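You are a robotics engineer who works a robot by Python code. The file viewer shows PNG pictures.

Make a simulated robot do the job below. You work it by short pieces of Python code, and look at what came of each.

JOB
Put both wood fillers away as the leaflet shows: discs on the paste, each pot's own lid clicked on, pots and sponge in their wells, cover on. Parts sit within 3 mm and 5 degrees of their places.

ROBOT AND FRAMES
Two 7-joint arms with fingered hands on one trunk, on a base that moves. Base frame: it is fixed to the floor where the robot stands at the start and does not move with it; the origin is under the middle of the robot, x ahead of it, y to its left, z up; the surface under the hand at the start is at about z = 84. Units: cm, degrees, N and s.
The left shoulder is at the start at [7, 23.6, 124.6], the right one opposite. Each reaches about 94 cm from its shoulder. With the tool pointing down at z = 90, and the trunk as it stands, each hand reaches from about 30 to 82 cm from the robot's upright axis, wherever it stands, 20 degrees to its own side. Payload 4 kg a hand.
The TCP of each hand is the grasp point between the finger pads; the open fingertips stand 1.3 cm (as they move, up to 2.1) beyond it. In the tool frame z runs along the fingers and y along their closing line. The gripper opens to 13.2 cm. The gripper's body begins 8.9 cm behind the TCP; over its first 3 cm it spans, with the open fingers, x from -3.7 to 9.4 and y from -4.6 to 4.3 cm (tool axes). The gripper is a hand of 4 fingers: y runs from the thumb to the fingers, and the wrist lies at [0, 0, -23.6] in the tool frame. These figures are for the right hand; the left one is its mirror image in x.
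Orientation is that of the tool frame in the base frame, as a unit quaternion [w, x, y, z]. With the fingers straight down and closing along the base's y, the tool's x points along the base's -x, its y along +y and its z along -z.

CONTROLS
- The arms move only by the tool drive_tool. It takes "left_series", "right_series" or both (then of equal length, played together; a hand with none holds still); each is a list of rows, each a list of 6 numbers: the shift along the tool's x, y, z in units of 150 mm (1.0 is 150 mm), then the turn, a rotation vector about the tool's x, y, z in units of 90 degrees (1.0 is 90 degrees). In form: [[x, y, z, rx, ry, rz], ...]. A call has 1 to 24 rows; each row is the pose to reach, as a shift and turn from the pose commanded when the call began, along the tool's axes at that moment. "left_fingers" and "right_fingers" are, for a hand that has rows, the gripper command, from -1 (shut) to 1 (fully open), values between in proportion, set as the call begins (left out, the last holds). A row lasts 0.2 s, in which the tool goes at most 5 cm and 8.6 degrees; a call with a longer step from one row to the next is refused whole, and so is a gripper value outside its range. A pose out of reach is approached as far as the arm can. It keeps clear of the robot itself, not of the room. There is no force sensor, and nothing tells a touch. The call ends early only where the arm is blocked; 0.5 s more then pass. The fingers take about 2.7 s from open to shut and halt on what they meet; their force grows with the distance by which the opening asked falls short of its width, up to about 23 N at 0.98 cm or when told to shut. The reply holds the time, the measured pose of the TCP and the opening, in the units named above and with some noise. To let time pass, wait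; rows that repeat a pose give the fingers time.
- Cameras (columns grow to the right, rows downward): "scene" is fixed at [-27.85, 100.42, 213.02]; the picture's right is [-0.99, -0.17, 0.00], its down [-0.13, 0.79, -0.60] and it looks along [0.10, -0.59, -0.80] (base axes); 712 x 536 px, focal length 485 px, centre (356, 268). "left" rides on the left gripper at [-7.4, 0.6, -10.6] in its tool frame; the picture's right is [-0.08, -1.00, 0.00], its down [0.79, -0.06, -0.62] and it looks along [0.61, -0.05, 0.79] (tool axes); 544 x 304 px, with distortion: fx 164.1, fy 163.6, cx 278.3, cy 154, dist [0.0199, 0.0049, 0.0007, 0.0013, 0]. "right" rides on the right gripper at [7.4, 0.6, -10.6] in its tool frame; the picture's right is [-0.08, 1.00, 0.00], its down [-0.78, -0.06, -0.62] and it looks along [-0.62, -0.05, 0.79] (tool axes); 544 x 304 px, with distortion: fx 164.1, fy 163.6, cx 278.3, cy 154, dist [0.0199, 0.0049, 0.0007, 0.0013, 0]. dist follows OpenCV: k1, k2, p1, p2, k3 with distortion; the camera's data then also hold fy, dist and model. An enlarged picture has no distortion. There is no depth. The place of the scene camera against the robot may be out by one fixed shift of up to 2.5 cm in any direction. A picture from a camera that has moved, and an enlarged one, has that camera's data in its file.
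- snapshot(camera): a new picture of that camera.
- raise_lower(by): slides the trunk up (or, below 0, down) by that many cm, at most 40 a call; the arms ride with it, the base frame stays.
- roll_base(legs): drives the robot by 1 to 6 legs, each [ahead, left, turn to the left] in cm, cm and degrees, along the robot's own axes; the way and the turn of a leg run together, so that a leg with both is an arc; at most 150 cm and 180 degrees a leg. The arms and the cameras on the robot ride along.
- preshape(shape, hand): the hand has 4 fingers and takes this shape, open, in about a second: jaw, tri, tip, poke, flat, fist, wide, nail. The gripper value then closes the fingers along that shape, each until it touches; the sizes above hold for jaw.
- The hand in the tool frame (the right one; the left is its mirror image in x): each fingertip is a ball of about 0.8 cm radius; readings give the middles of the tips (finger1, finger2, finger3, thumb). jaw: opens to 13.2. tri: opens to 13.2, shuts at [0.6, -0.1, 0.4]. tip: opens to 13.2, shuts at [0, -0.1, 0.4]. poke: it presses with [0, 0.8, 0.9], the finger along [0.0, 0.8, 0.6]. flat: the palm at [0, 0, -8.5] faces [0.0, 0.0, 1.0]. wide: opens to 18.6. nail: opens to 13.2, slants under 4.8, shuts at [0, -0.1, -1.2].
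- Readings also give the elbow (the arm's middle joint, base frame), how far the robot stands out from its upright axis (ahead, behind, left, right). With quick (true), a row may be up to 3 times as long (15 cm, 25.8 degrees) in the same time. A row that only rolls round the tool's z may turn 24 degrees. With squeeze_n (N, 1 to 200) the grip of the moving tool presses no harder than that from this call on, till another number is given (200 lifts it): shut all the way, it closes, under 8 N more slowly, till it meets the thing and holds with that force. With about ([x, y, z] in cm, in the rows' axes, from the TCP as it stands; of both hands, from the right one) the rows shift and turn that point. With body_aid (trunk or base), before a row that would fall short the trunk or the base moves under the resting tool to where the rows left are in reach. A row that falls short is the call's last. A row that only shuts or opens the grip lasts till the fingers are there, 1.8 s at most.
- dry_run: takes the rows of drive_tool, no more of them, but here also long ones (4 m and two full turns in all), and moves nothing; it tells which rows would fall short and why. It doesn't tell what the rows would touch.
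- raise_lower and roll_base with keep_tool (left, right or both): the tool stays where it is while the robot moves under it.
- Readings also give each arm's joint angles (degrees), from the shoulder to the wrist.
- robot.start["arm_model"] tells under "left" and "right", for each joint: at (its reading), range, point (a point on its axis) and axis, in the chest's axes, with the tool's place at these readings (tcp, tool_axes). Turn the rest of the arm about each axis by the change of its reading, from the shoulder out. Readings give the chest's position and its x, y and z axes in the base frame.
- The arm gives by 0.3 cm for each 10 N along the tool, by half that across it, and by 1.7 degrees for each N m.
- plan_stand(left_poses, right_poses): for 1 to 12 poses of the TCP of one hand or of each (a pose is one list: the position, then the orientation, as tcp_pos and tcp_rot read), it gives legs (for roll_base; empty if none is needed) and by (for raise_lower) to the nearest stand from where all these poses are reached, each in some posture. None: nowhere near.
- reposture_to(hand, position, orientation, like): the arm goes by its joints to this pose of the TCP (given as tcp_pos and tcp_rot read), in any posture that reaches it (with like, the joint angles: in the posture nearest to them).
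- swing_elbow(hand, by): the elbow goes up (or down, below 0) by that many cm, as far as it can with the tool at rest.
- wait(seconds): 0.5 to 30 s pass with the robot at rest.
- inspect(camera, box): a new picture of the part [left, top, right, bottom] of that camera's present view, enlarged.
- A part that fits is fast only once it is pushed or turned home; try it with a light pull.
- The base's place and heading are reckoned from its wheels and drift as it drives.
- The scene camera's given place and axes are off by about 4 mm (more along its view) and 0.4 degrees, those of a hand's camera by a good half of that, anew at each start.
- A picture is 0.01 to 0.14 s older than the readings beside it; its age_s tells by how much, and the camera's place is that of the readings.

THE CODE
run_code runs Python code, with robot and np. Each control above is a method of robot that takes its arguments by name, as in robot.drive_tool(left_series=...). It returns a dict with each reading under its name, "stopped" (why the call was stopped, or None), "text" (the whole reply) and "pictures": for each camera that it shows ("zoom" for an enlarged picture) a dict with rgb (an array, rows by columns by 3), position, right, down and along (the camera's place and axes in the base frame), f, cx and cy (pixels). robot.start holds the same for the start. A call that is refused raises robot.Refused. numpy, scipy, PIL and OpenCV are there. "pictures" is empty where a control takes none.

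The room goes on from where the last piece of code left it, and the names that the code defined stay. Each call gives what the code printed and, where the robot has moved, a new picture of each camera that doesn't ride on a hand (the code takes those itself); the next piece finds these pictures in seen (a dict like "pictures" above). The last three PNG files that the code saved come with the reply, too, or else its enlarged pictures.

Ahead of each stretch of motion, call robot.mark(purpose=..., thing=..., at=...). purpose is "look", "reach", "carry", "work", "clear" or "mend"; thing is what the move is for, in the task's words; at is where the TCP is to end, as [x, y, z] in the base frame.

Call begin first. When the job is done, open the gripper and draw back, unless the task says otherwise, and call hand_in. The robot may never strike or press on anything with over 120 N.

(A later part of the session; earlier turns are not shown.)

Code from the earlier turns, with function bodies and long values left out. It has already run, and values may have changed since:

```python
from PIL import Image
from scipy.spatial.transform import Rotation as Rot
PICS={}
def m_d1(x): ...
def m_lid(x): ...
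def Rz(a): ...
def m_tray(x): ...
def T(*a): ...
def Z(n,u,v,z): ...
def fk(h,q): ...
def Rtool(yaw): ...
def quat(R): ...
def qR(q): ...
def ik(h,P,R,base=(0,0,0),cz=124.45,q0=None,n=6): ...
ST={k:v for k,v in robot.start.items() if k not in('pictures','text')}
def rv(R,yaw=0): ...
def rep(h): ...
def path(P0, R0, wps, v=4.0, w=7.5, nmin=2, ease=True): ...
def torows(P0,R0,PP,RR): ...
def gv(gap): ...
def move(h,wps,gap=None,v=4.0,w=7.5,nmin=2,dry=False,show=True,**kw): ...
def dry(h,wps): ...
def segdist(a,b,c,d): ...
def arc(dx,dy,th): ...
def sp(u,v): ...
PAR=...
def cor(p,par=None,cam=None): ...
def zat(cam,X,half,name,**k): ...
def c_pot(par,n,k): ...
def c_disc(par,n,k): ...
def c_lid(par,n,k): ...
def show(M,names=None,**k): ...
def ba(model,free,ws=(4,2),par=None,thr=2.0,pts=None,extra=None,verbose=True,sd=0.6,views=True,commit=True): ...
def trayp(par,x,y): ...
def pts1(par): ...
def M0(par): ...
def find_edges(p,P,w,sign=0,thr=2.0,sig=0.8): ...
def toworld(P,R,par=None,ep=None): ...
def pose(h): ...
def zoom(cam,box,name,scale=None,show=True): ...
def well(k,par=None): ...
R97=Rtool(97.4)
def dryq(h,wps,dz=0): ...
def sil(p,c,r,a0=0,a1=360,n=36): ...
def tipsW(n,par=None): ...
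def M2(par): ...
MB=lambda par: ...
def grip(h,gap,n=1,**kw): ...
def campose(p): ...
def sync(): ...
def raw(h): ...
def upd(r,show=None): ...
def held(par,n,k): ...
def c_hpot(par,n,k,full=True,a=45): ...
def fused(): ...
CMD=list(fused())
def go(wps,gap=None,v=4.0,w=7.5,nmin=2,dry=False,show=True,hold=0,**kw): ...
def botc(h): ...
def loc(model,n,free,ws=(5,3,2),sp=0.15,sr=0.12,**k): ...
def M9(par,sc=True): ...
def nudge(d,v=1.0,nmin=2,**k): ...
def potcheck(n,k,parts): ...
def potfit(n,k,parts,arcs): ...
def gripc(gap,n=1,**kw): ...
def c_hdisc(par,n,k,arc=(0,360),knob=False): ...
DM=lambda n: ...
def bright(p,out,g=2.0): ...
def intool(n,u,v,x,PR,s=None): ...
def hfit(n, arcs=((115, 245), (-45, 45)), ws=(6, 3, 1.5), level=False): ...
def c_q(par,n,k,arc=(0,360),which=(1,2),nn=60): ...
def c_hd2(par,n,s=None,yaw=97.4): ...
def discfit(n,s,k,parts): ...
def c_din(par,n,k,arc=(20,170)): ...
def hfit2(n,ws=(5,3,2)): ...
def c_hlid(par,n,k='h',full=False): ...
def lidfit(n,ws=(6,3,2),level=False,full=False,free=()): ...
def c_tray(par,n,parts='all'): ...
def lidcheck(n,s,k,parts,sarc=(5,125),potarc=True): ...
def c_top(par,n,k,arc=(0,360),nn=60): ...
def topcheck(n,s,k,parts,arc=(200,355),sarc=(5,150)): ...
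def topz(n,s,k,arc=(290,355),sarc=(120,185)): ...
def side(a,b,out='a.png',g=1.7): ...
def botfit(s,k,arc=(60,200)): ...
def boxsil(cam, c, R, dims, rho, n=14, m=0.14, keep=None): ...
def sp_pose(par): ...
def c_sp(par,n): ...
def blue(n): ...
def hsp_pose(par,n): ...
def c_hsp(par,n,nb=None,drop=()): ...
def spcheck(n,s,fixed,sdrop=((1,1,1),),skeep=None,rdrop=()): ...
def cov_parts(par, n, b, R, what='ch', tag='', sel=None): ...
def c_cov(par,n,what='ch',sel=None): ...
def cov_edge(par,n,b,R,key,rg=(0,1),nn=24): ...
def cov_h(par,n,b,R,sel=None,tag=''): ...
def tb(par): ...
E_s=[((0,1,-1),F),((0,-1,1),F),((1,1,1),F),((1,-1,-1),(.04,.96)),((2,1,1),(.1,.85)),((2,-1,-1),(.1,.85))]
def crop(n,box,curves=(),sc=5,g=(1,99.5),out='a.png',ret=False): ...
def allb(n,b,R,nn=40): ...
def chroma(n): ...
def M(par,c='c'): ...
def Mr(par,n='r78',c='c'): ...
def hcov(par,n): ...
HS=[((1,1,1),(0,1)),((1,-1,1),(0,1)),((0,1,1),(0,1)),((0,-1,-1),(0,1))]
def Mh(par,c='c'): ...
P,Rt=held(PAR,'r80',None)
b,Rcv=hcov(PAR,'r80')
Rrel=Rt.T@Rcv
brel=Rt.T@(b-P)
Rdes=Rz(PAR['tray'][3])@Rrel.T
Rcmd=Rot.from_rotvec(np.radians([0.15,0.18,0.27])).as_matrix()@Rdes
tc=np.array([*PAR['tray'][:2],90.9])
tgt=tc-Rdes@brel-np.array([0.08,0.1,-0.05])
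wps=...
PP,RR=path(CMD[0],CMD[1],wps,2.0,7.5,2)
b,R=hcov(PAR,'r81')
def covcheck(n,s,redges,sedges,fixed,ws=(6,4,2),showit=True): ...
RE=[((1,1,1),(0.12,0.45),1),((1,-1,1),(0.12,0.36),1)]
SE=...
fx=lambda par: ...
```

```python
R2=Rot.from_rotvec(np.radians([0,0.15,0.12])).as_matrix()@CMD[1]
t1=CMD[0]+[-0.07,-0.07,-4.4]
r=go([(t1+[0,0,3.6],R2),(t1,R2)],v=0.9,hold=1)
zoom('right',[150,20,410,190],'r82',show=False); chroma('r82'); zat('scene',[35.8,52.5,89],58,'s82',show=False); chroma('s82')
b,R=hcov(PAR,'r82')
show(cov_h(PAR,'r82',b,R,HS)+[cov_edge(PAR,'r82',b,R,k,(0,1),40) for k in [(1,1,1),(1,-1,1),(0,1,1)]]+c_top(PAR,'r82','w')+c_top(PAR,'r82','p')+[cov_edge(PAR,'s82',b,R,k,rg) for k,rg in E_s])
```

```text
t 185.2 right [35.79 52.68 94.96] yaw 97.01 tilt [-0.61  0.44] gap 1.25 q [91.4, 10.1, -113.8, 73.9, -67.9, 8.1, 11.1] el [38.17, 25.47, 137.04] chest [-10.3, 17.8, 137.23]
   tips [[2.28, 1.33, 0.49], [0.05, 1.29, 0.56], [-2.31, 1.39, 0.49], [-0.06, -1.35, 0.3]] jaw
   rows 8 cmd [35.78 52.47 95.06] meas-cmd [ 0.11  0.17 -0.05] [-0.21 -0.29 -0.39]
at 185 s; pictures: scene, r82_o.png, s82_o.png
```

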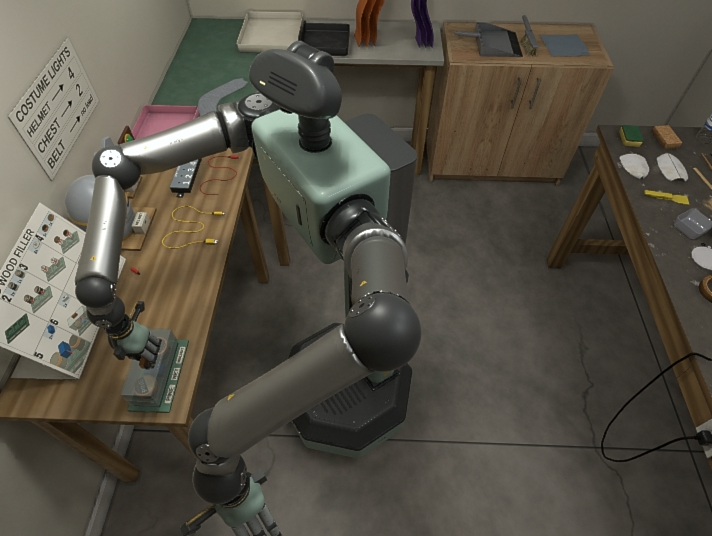

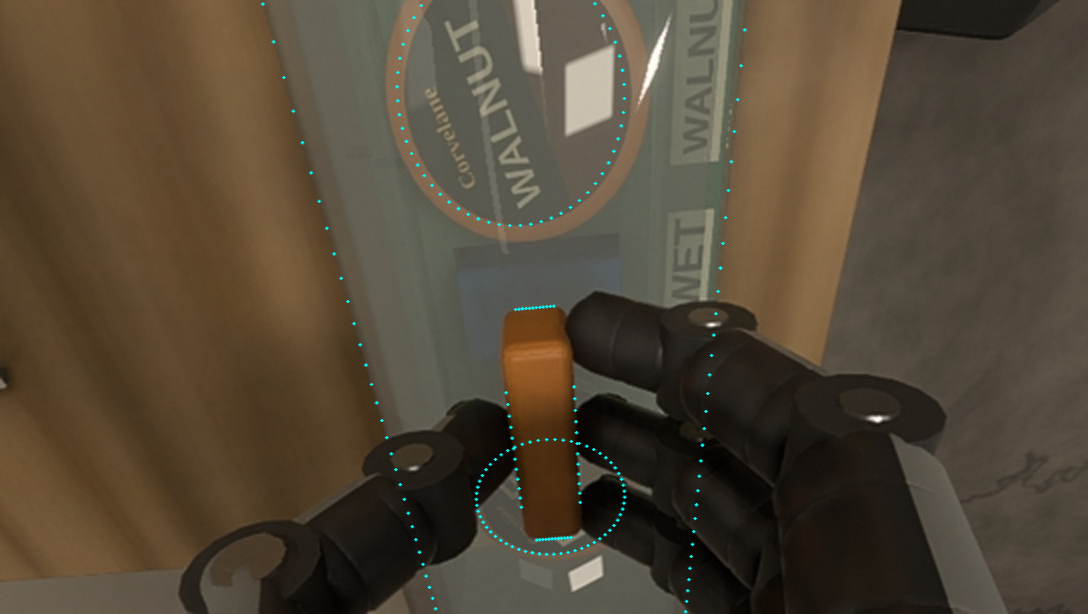

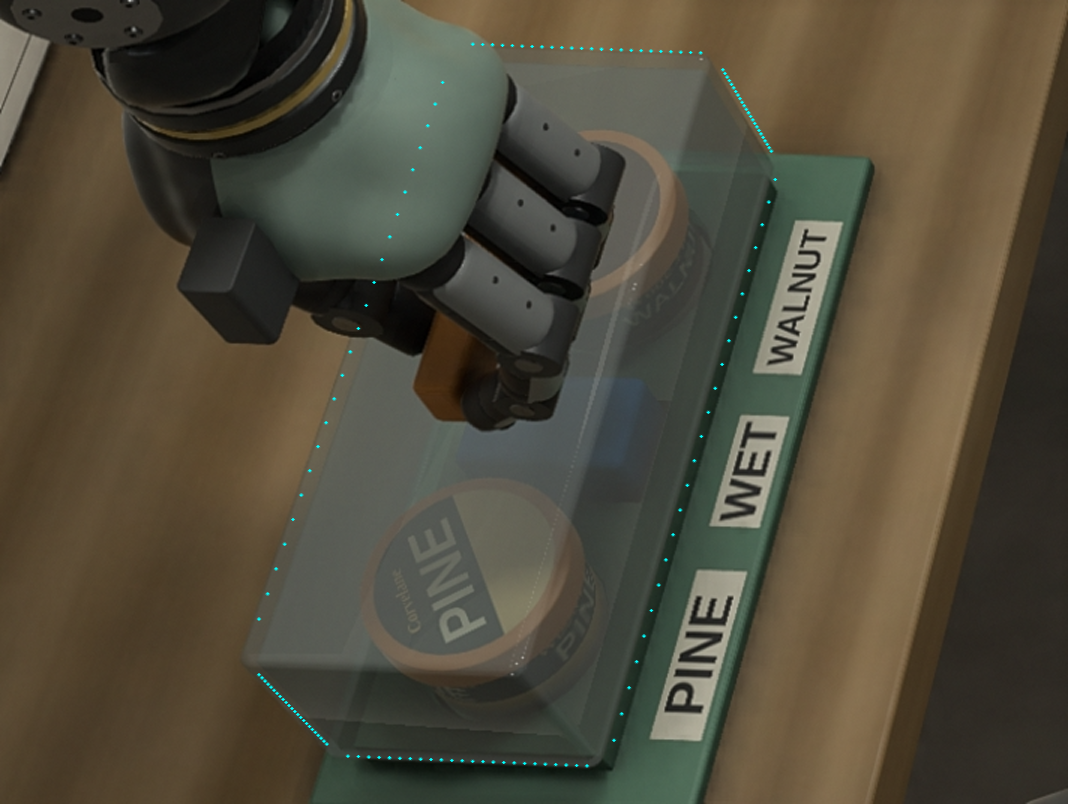

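```python
RE=[((1,1,1),(0.12,0.45),1),((1,-1,1),(0.12,0.2),1)]
SE=[((0,1,-1),(0.1,0.9),0,None),((0,-1,1),(0.07,0.7),1,None),((1,1,1),(0.55,0.95),1,None),((1,-1,-1),(.1,.95),0,None),((2,1,1),(.1,.85),1,None),((2,-1,-1),(.1,.75),1,None)]
fx=lambda par:c_top(par,'r82','w',(-20,200),60)
e,Rq,ey=covcheck('r82','s82',RE,SE,fx,ws=(6,4,2))
```

```text
v_right_185.2 [-0.153, 0.007, 0.011, 0.007, -0.03, 0.024] +- [0.03, 0.03, 0.04, 0.11, 0.11, 0.1]
hc [0.122, 0.141, -0.413, 1.001, -0.58, -0.272] +- [0.02, 0.01, 0.03, 0.19, 0.22, 0.12]
r82 0.09 104/108 | r82c 0.08 43/48 | s82 0.18 48/48 | s82c 0.07 96/96
   tool [35.95 52.7  94.95] yaw 96.97 vs cmd [ 0.17  0.23 -0.11] [-0.27 -0.28 -0.41]
bottom - block top [0.1  0.11 0.49] tray axes [0.12 0.09 0.49] tilt [-0.49 -0.09] yaw err -0.12
at 185 s; pictures: r82_o.png, s82_o.png
```

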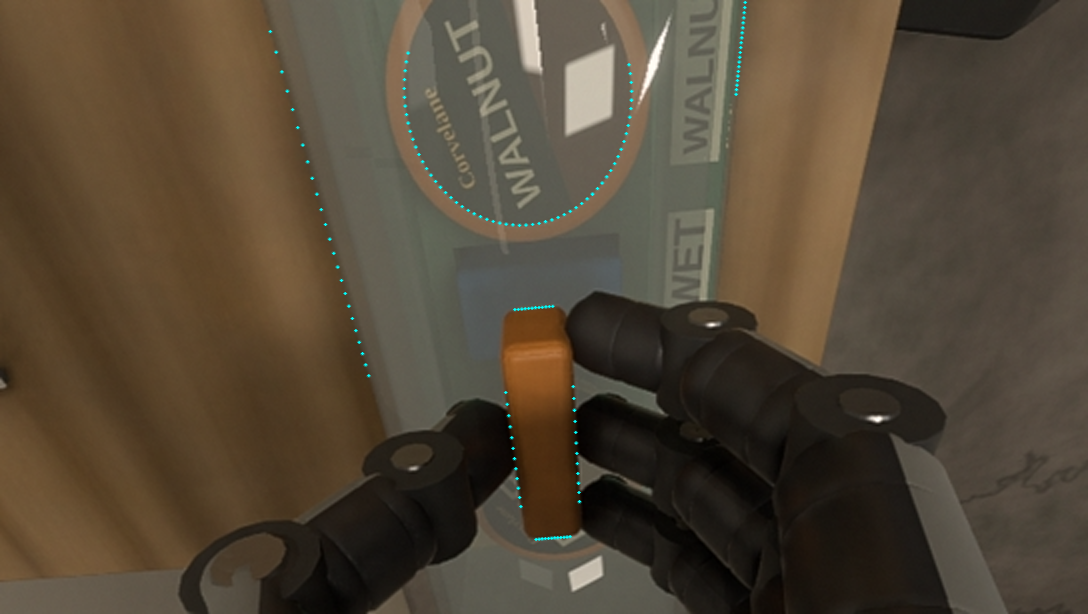

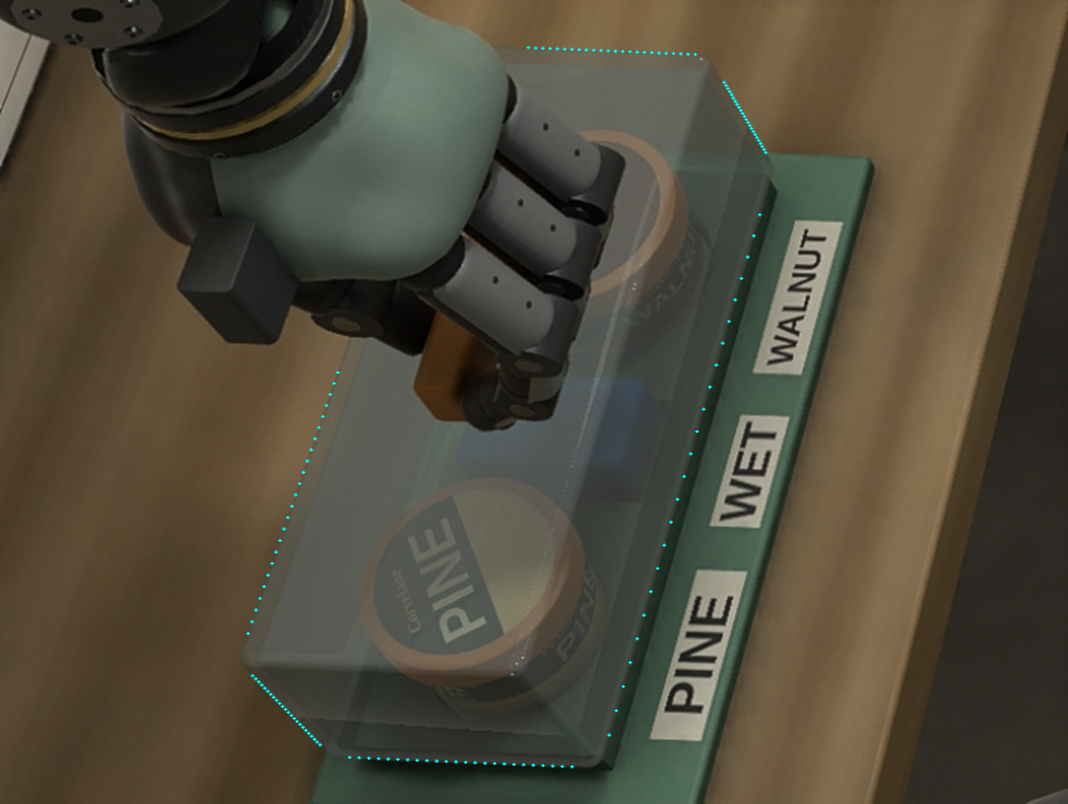

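```python
R2=Rot.from_rotvec(np.radians([0,0.0,0.08])).as_matrix()@CMD[1]
r=go([(CMD[0]+[-0.08,-0.08,-0.3],R2)],v=0.4,hold=1)
zoom('right',[150,20,410,190],'r83',show=False); chroma('r83'); zat('scene',[35.8,52.5,89],58,'s83',show=False); chroma('s83')
fx=lambda par:c_top(par,'r83','w',(-20,200),60)
e,Rq,ey=covcheck('r83','s83',RE,SE,fx,ws=(6,4,2))
```

```text
t 186.2 right [35.88 52.56 94.64] yaw 96.92 tilt [-0.7   0.47] gap 1.25 q [91.1, 10.2, -113.9, 74.1, -67.7, 7.9, 11.2] el [38.41, 25.5, 136.55] chest [-10.3, 17.8, 137.23]
   tips [[2.28, 1.33, 0.49], [0.05, 1.29, 0.56], [-2.31, 1.39, 0.49], [-0.06, -1.35, 0.3]] jaw
   rows 3 cmd [35.7  52.39 94.76] meas-cmd [ 0.22  0.22 -0.03] [-0.27 -0.27 -0.52]
v_right_186.2 [-0.024, 0.041, -0.002, -0.01, 0.006, 0.015] +- [0.03, 0.03, 0.04, 0.11, 0.11, 0.1]
hc [0.123, 0.145, -0.412, 0.995, -0.568, -0.299] +- [0.02, 0.01, 0.03, 0.19, 0.22, 0.13]
r83 0.09 104/108 | r83c 0.16 41/48 | s83 0.09 48/48 | s83c 0.08 96/96
   tool [35.9  52.6  94.67] yaw 96.91 vs cmd [ 0.2   0.21 -0.09] [-0.35 -0.22 -0.54]
bottom - block top [ 0.04 -0.01  0.21] tray axes [ 0.04 -0.01  0.21] tilt [-0.43  0.  ] yaw err -0.15
at 186 s; pictures: scene, r83_o.png, s83_o.png
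```

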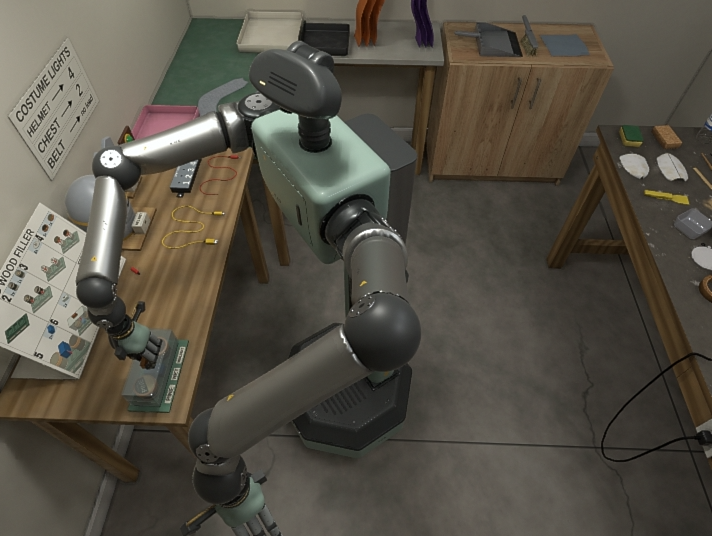

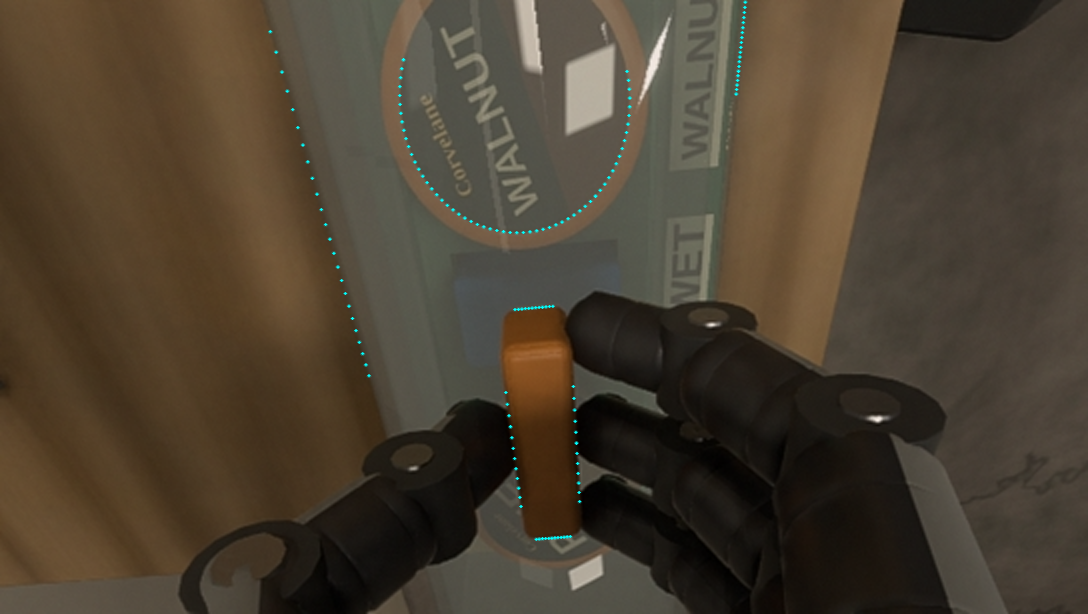

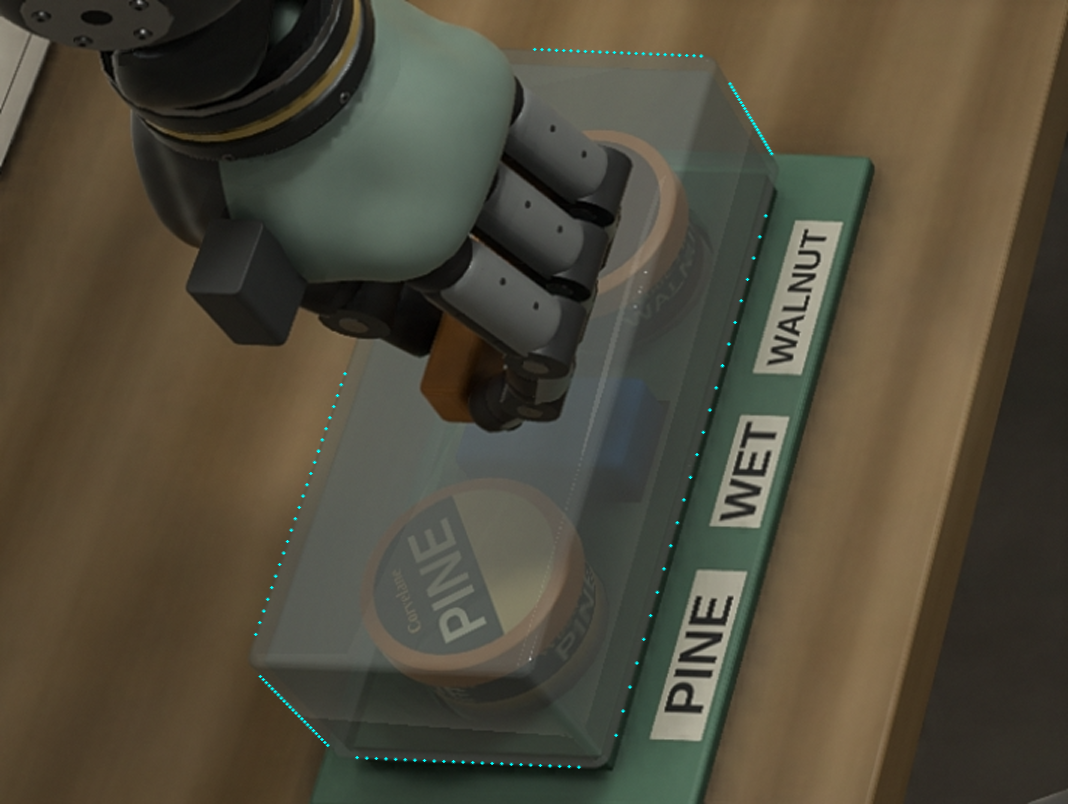

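```python
r=nudge([-0.02,0.01,-1.33],v=0.3,hold=1)
zoom('right',[150,20,410,190],'r84',show=False); chroma('r84'); zat('scene',[35.8,52.5,89],58,'s84',show=False); chroma('s84')
fx=lambda par:c_top(par,'r84','w',(-20,200),60)
SE=[((0,1,-1),(0.1,0.9),0,None),((0,-1,1),(0.07,0.65),1,None),((1,1,1),(0.55,0.95),1,None),((1,-1,-1),(.1,.95),0,None),((2,1,1),(.2,.85),1,None),((2,-1,-1),(.3,.85),1,None)]
e,Rq,ey=covcheck('r84','s84',RE,SE,fx,ws=(6,4,2))
```

```text
t 187.7 right [35.69 52.47 93.34] yaw 97.03 tilt [-0.61  0.42] gap 1.25 q [89.9, 9.9, -114.3, 73.2, -66.8, 7.1, 10.8] el [38.5, 25.73, 136.02] chest [-10.29, 17.79, 137.23]
   tips [[2.28, 1.33, 0.49], [0.05, 1.29, 0.56], [-2.31, 1.39, 0.49], [-0.06, -1.35, 0.3]] jaw
   rows 7 cmd [35.68 52.4  93.43] meas-cmd [0.1  0.09 0.01] [-0.24 -0.27 -0.45]
v_right_187.7 [-0.107, 0.052, -0.038, -0.006, -0.035, -0.006] +- [0.03, 0.03, 0.04, 0.11, 0.11, 0.11]
hc [0.118, 0.149, -0.399, 1.32, -0.556, -0.301] +- [0.02, 0.01, 0.03, 0.22, 0.24, 0.14]
r84 0.07 104/108 | r84c 0.08 24/48 | s84 0.28 38/48 | s84c 0.10 95/96
   tool [35.8  52.49 93.41] yaw 97.01 vs cmd [ 0.12  0.1  -0.02] [-0.27 -0.31 -0.45]
bottom - block top [-0.   -0.09 -1.07] tray axes [-0.01 -0.09 -1.07] tilt [-0.85 -0.11] yaw err -0.05
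at 188 s; pictures: scene, r84_o.png, s84_o.png
```

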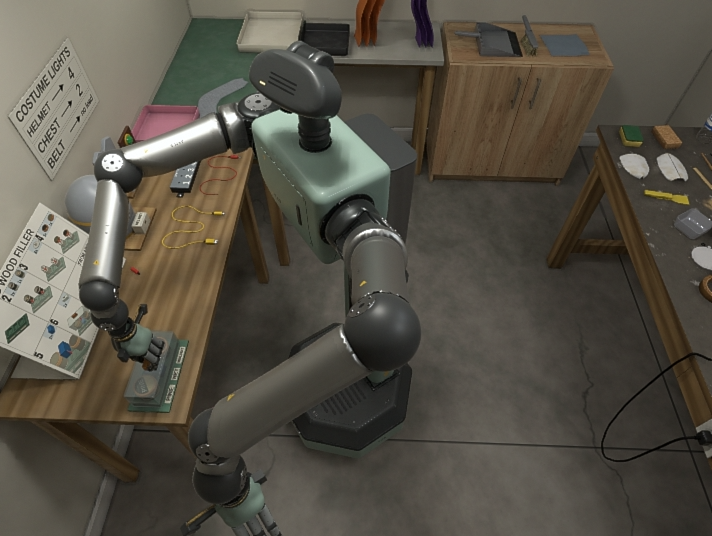

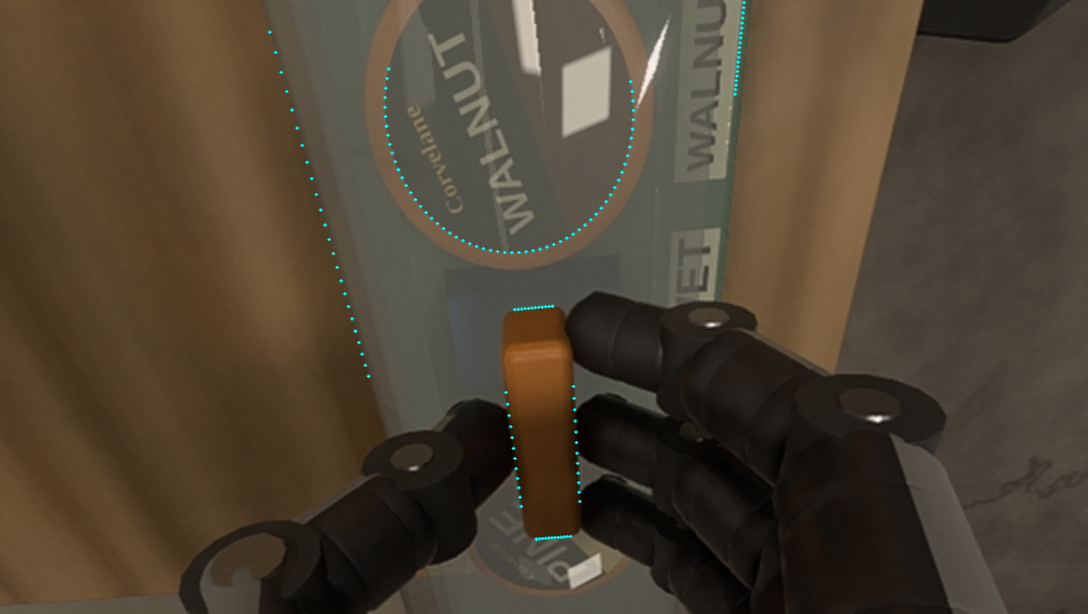

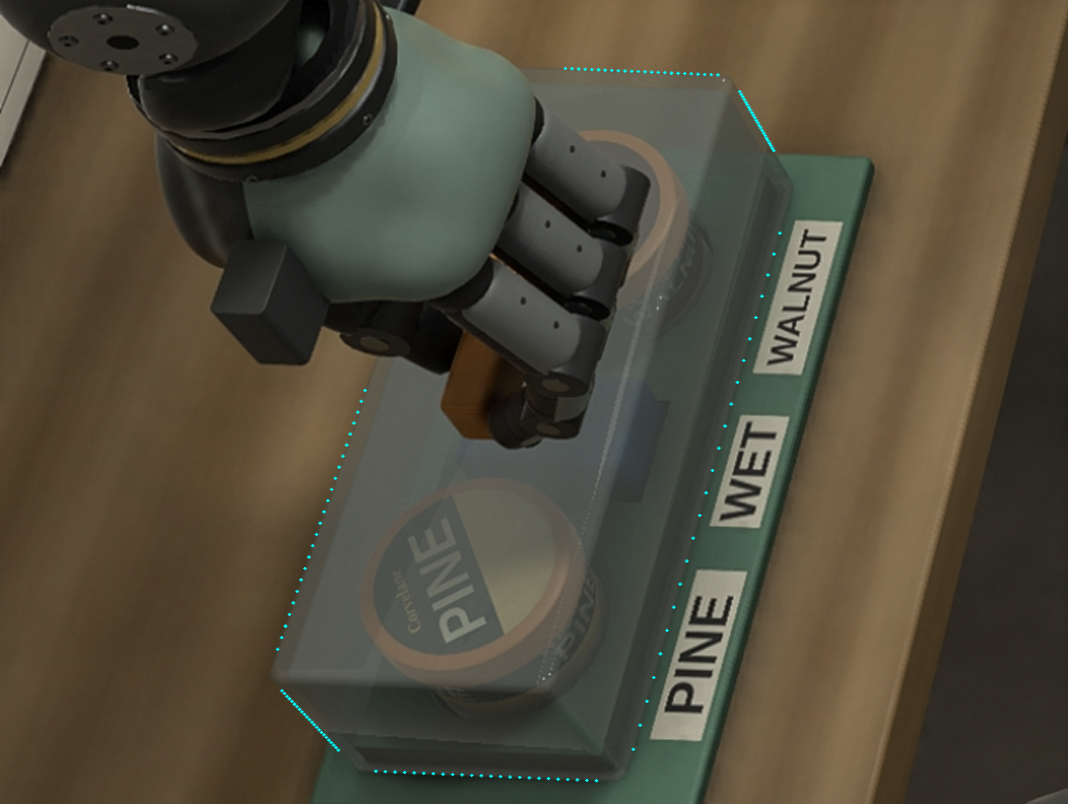

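```python
robot.mark(purpose="work",thing="cover",at=[35.8,52.5,93.2])
r=nudge([0.0,0.04,-0.3],v=0.3,hold=1)
zoom('right',[150,20,410,190],'r85',show=False); chroma('r85'); zat('scene',[35.8,52.5,89],58,'s85',show=False); chroma('s85')
fx=lambda par:c_top(par,'r85','w',(-20,200),60)
e,Rq,ey=covcheck('r85','s85',RE,SE,fx,ws=(6,4,2))
```

```text
t 188.4 right [35.82 52.57 93.3 ] yaw 96.91 tilt [-0.71  0.44] gap 1.25 q [89.7, 9.6, -114.4, 72.6, -66.7, 7.2, 10.5] el [38.39, 25.91, 135.78] chest [-10.33, 17.81, 137.28]
   tips [[2.28, 1.33, 0.49], [0.05, 1.29, 0.56], [-2.31, 1.39, 0.49], [-0.06, -1.35, 0.3]] jaw
   rows 3 cmd [35.68 52.44 93.13] meas-cmd [0.15 0.2  0.21] [-0.28 -0.29 -0.53]
v_right_188.4 [-0.031, 0.005, 0.032, -0.004, 0.016, 0.01] +- [0.03, 0.03, 0.03, 0.11, 0.11, 0.11]
hc [0.123, 0.141, -0.438, 0.887, -0.482, -0.366] +- [0.02, 0.01, 0.03, 0.21, 0.23, 0.13]
r85 0.07 103/108 | r85c 0.04 43/48 | s85 0.50 33/48 | s85c 0.10 94/96
   tool [35.84 52.59 93.28] yaw 96.91 vs cmd [0.16 0.16 0.15] [-0.37 -0.25 -0.55]
bottom - block top [-0.03 -0.03 -1.16] tray axes [-0.03 -0.02 -1.16] tilt [-0.36  0.12] yaw err -0.09
at 188 s; pictures: scene, r85_o.png, s85_o.png
```

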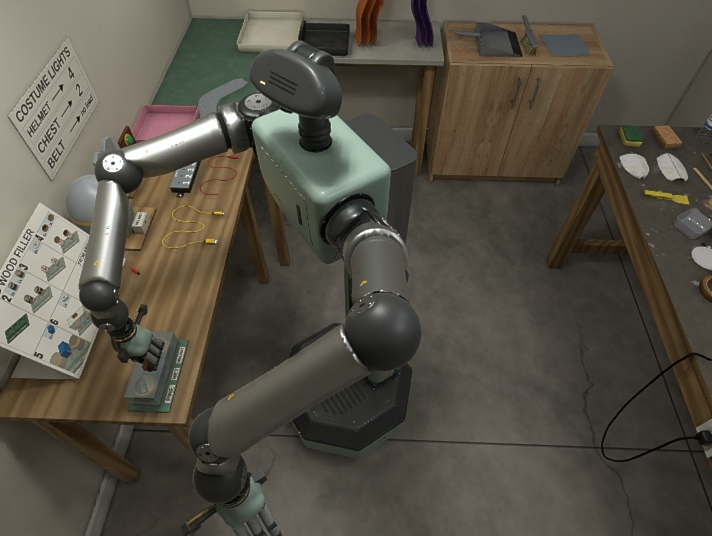

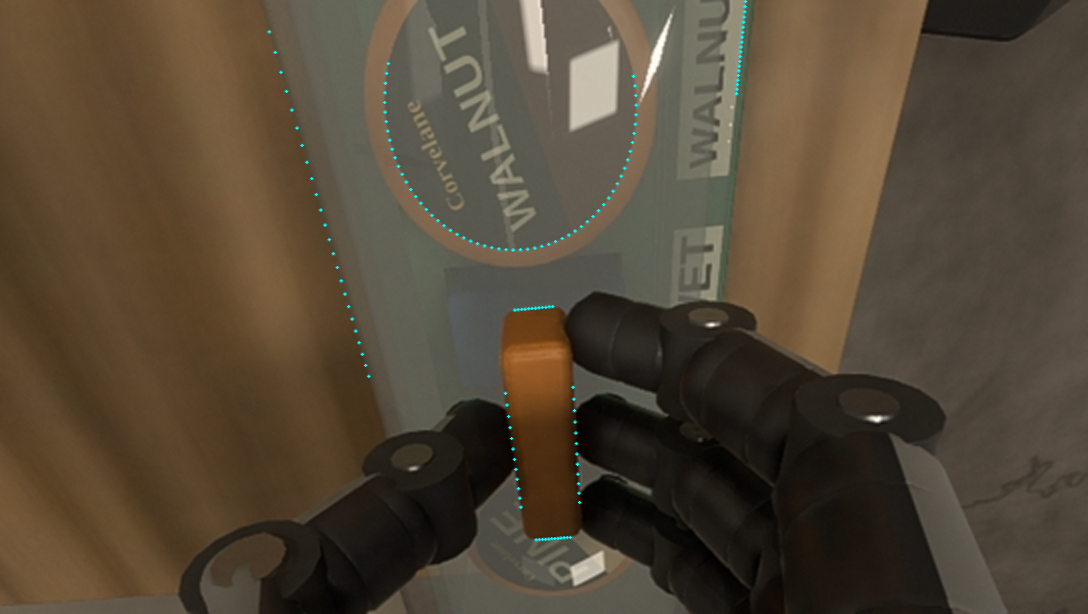

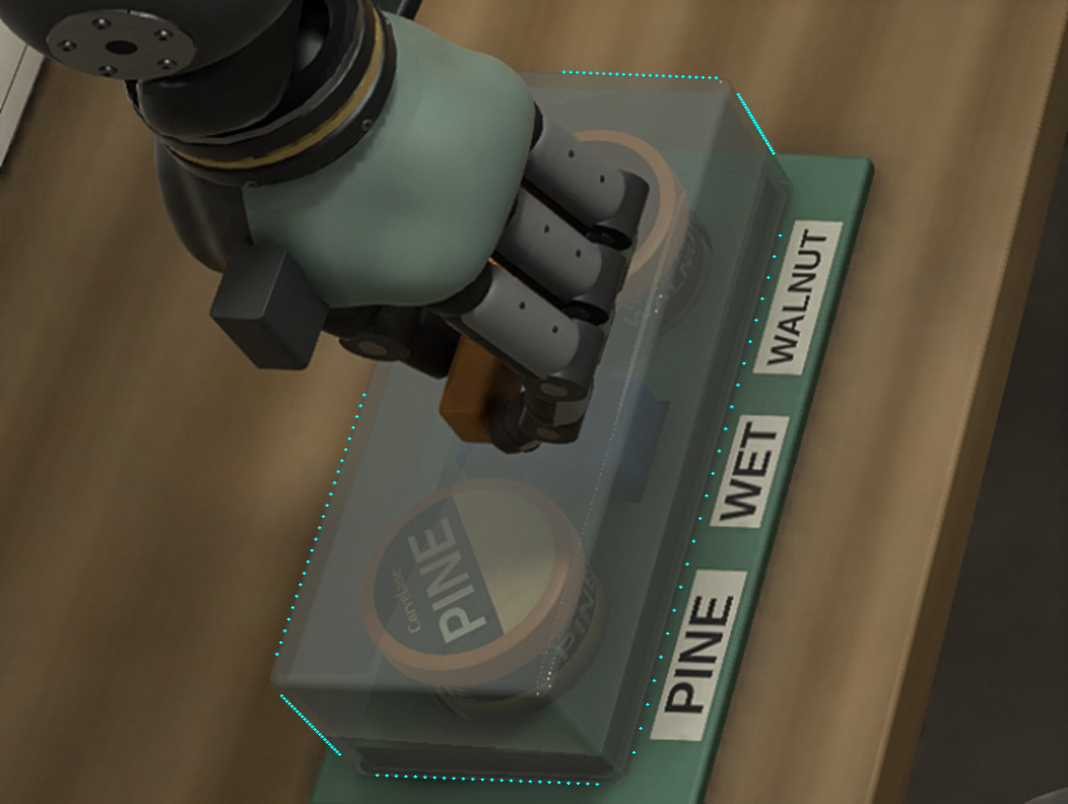

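```python
robot.mark(purpose="clear",thing="cover",at=[31.0,34.0,108.0])
r=nudge([0,0,0.25],v=0.3,gap=3.4,hold=2)
wps=[(CMD[0]+[0,0,4.5],None),(np.array([34.5,46.0,104.0]),R97),(np.array([31.0,34.0,108.0]),R97)]
PP,RR=path(CMD[0],CMD[1],wps,3.0,7.5,2); print(np.round(PP,1)); go(wps,v=3.0,dry=True)
zat('scene',[35.8,52.5,89],58,'s86')
```

```text
t 189.7 right [35.79 52.59 93.32] yaw 96.92 tilt [-0.72  0.47] gap 3.3 q [89.7, 9.7, -114.4, 72.8, -66.7, 7.2, 10.6] el [38.48, 25.79, 135.68] chest [-10.3, 17.86, 137.27]
   tips [[2.25, 2.44, 0.47], [0.01, 2.33, 0.47], [-2.35, 2.46, 0.43], [0.02, -2.54, 0.25]] jaw
   rows 4 cmd [35.68 52.44 93.38] meas-cmd [ 0.13  0.22 -0.02] [-0.29 -0.27 -0.53]
[[ 35.7  52.4  94.2]
 [ 35.7  52.4  96.5]
 [ 35.6  52.2  99. ]
 [ 35.3  50.2 101.3]
 [ 34.8  47.4 103.2]
 [ 34.3  44.9 104.6]
 [ 33.6  42.4 105.8]
 [ 32.9  39.8 106.8]
 [ 32.   37.  107.6]
 [ 31.3  34.8 107.9]
 [ 31.   34.  108. ]]
11 every row is in reach
at 190 s; pictures: scene, s86.png
```

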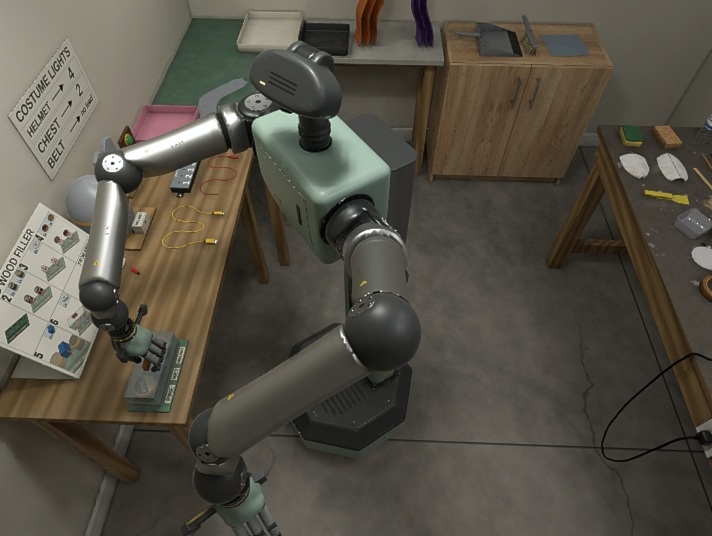

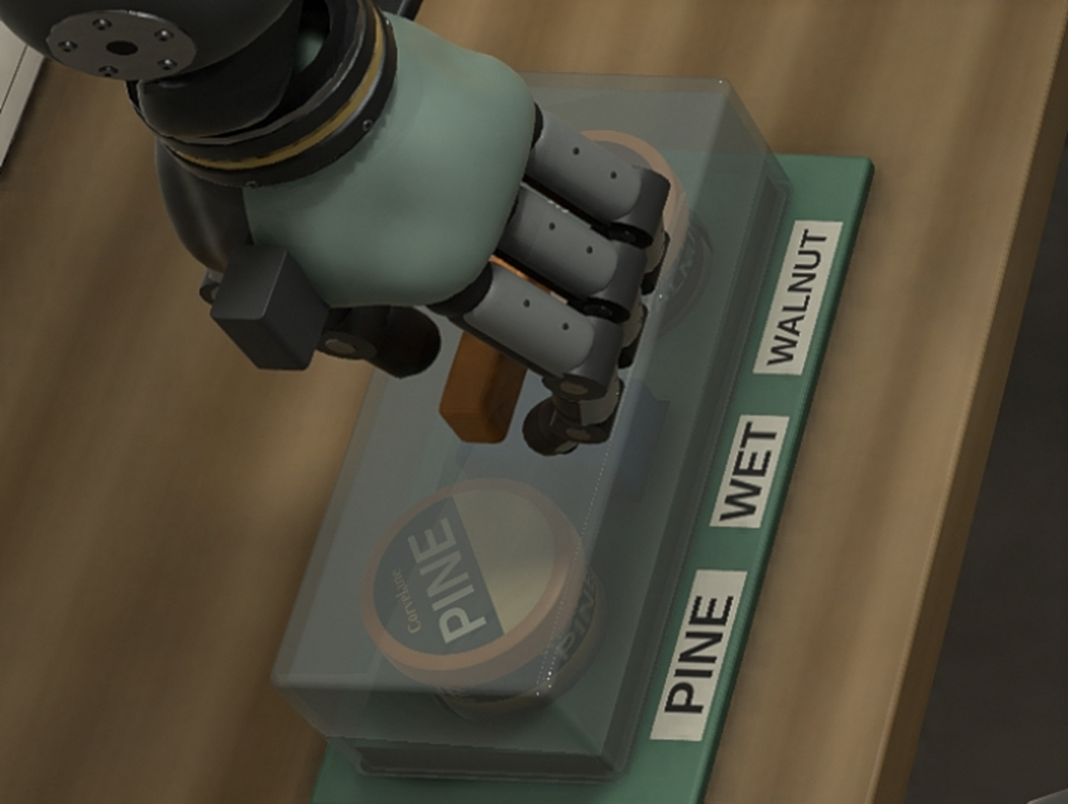

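```python
r=go(wps,v=3.0,gap=13.2,squeeze_n=200)
zat('scene',[35.8,52.5,88.5],58,'s87',show=False); chroma('s87')
zoom('right',[170,110,390,290],'r87',show=False)
PAR['cv']=np.array([*PAR['tray'][:2],7.3]); PAR['cz']=np.array([84.73])
def Mf(par,c='c'):
    b,R=tb(par)
    return cov_h(par,'s87',b,R,tag='f')+[cov_edge(par,'s87'+(c if ch else ''),b,R,k,rg) for k,rg,ch in [((0,1,-1),(0.1,0.9),0),((0,-1,1),(0.07,0.93),1),((1,1,1),(0.05,0.95),1),((1,-1,-1),(.1,.95),0),((2,1,1),(.2,.85),1),((2,-1,-1),(.3,.85),1)]]
ba(Mf,['cv','cz'],ws=(4,3,2),views=False,thr=1.2,extra=lambda par:(par['cz']-84.75)/0.1)
print('cover - tray',PAR['cv']-PAR['tray'][[0,1,3]])
show(Mf(PAR,'')+c_top(PAR,'s87','w')+c_top(PAR,'s87','p'))
bright(PICS['r87'],'a.png',1.4)
p=zoom('scene',[60,240,130,312],'s_leaf11',show=False); bright(p,'b.png',1.3)
```

```text
t 192.3 right [ 30.98  34.34 107.87] yaw 96.95 tilt [-0.11 -0.26] gap 13.2 q [112.6, 36.9, -113.1, 127.5, -72.2, 8.4, 34.4] el [43.32, 9.74, 147.39] chest [-10.29, 17.79, 137.29]
   tips [[2.27, 7.36, 0.64], [-0.01, 7.46, 0.56], [-2.29, 7.34, 0.51], [-0.02, -7.56, 0.24]] jaw
   rows 11 cmd [ 31.  34. 108.] meas-cmd [-0.05  0.33 -0.07] [-0.12 -0.28 -0.44]
cv [35.737, 52.452, 7.393] +- [0.04, 0.03, 0.09]
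cz [84.786] +- [0.07]
s87 0.27 105/120 | s87c 0.09 95/96
cover - tray [-0.09  0.    0.02]
at 192 s; pictures: scene, s87_o.png, a.png, b.png
```

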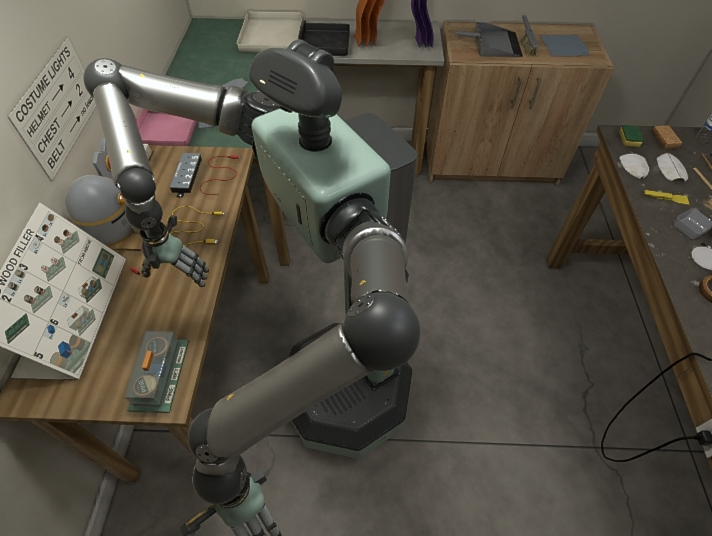

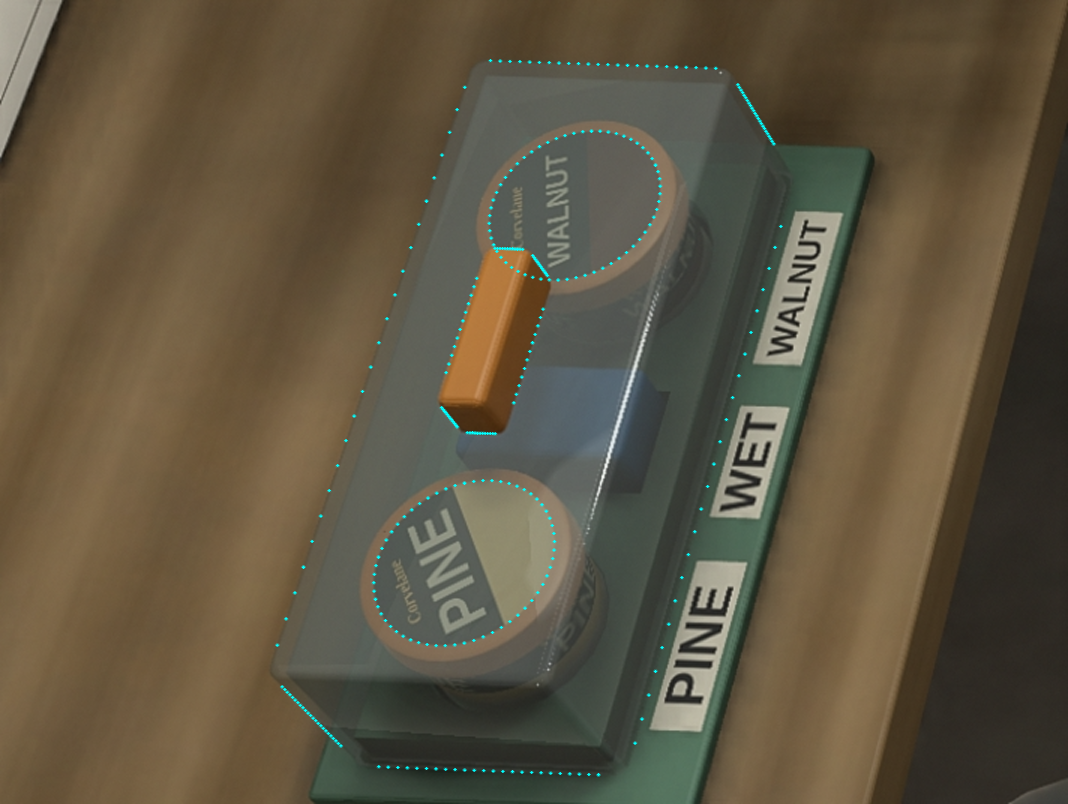

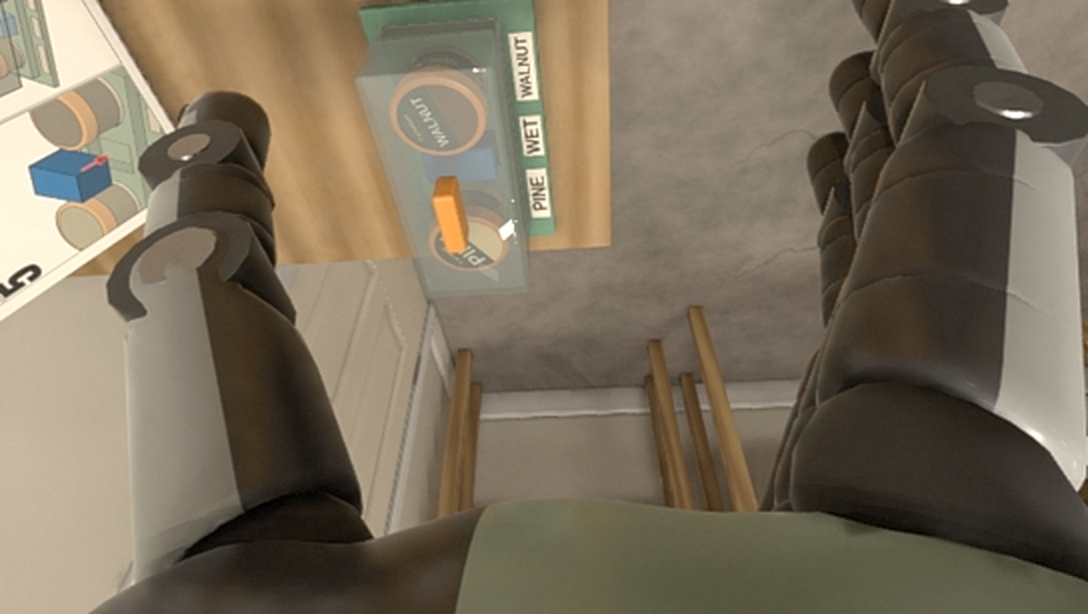

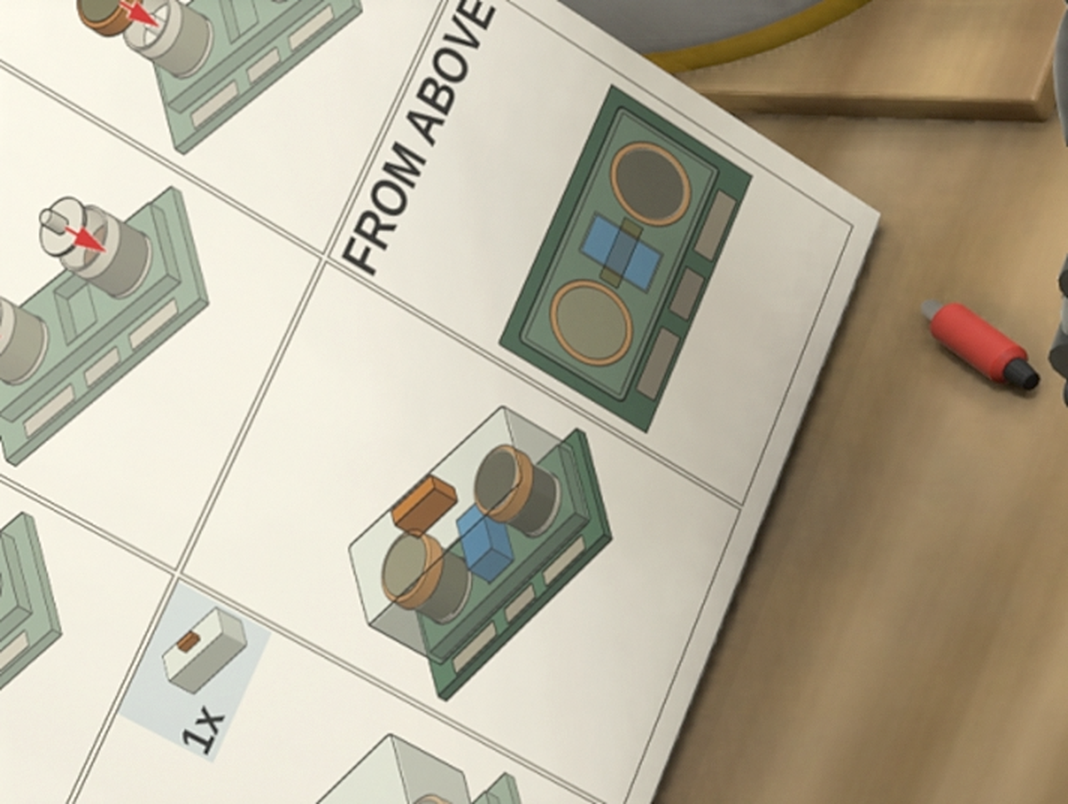

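```python
a=np.asarray(robot.start['pictures']['scene']['rgb']); b=np.asarray(robot.snapshot(camera='scene')['pictures']['scene']['rgb'])
box=(0,100,290,440)
im=np.hstack([x[box[1]:box[3],box[0]:box[2]] for x in(a,b)]).astype(np.uint8)
Image.fromarray(im).resize((im.shape[1]*5//2,im.shape[0]*5//2),Image.LANCZOS).save('a.png')
print(ST.get('left_opening'),[k for k in ST if 'left' in k])
```

```text
None ['left_tcp_pos', 'left_tcp_rot', 'left_finger_gap', 'left_shape', 'left_fingertips', 'left_joint angles', 'left_elbow', 'trunk travel left (down, up)']
at 192 s; pictures: a.png
```

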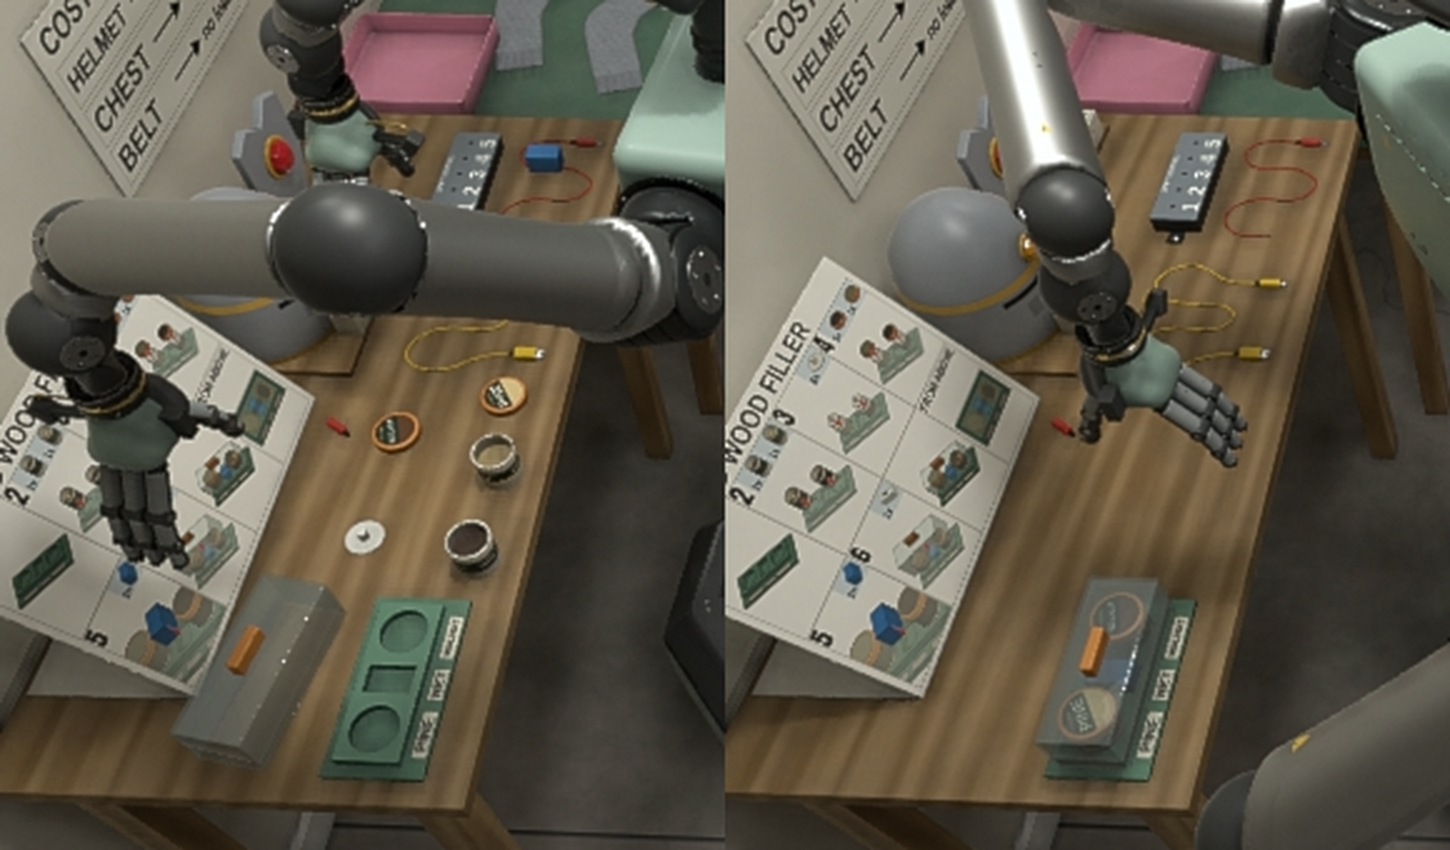

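Request:
hand_in()

```text
Handed in.
```

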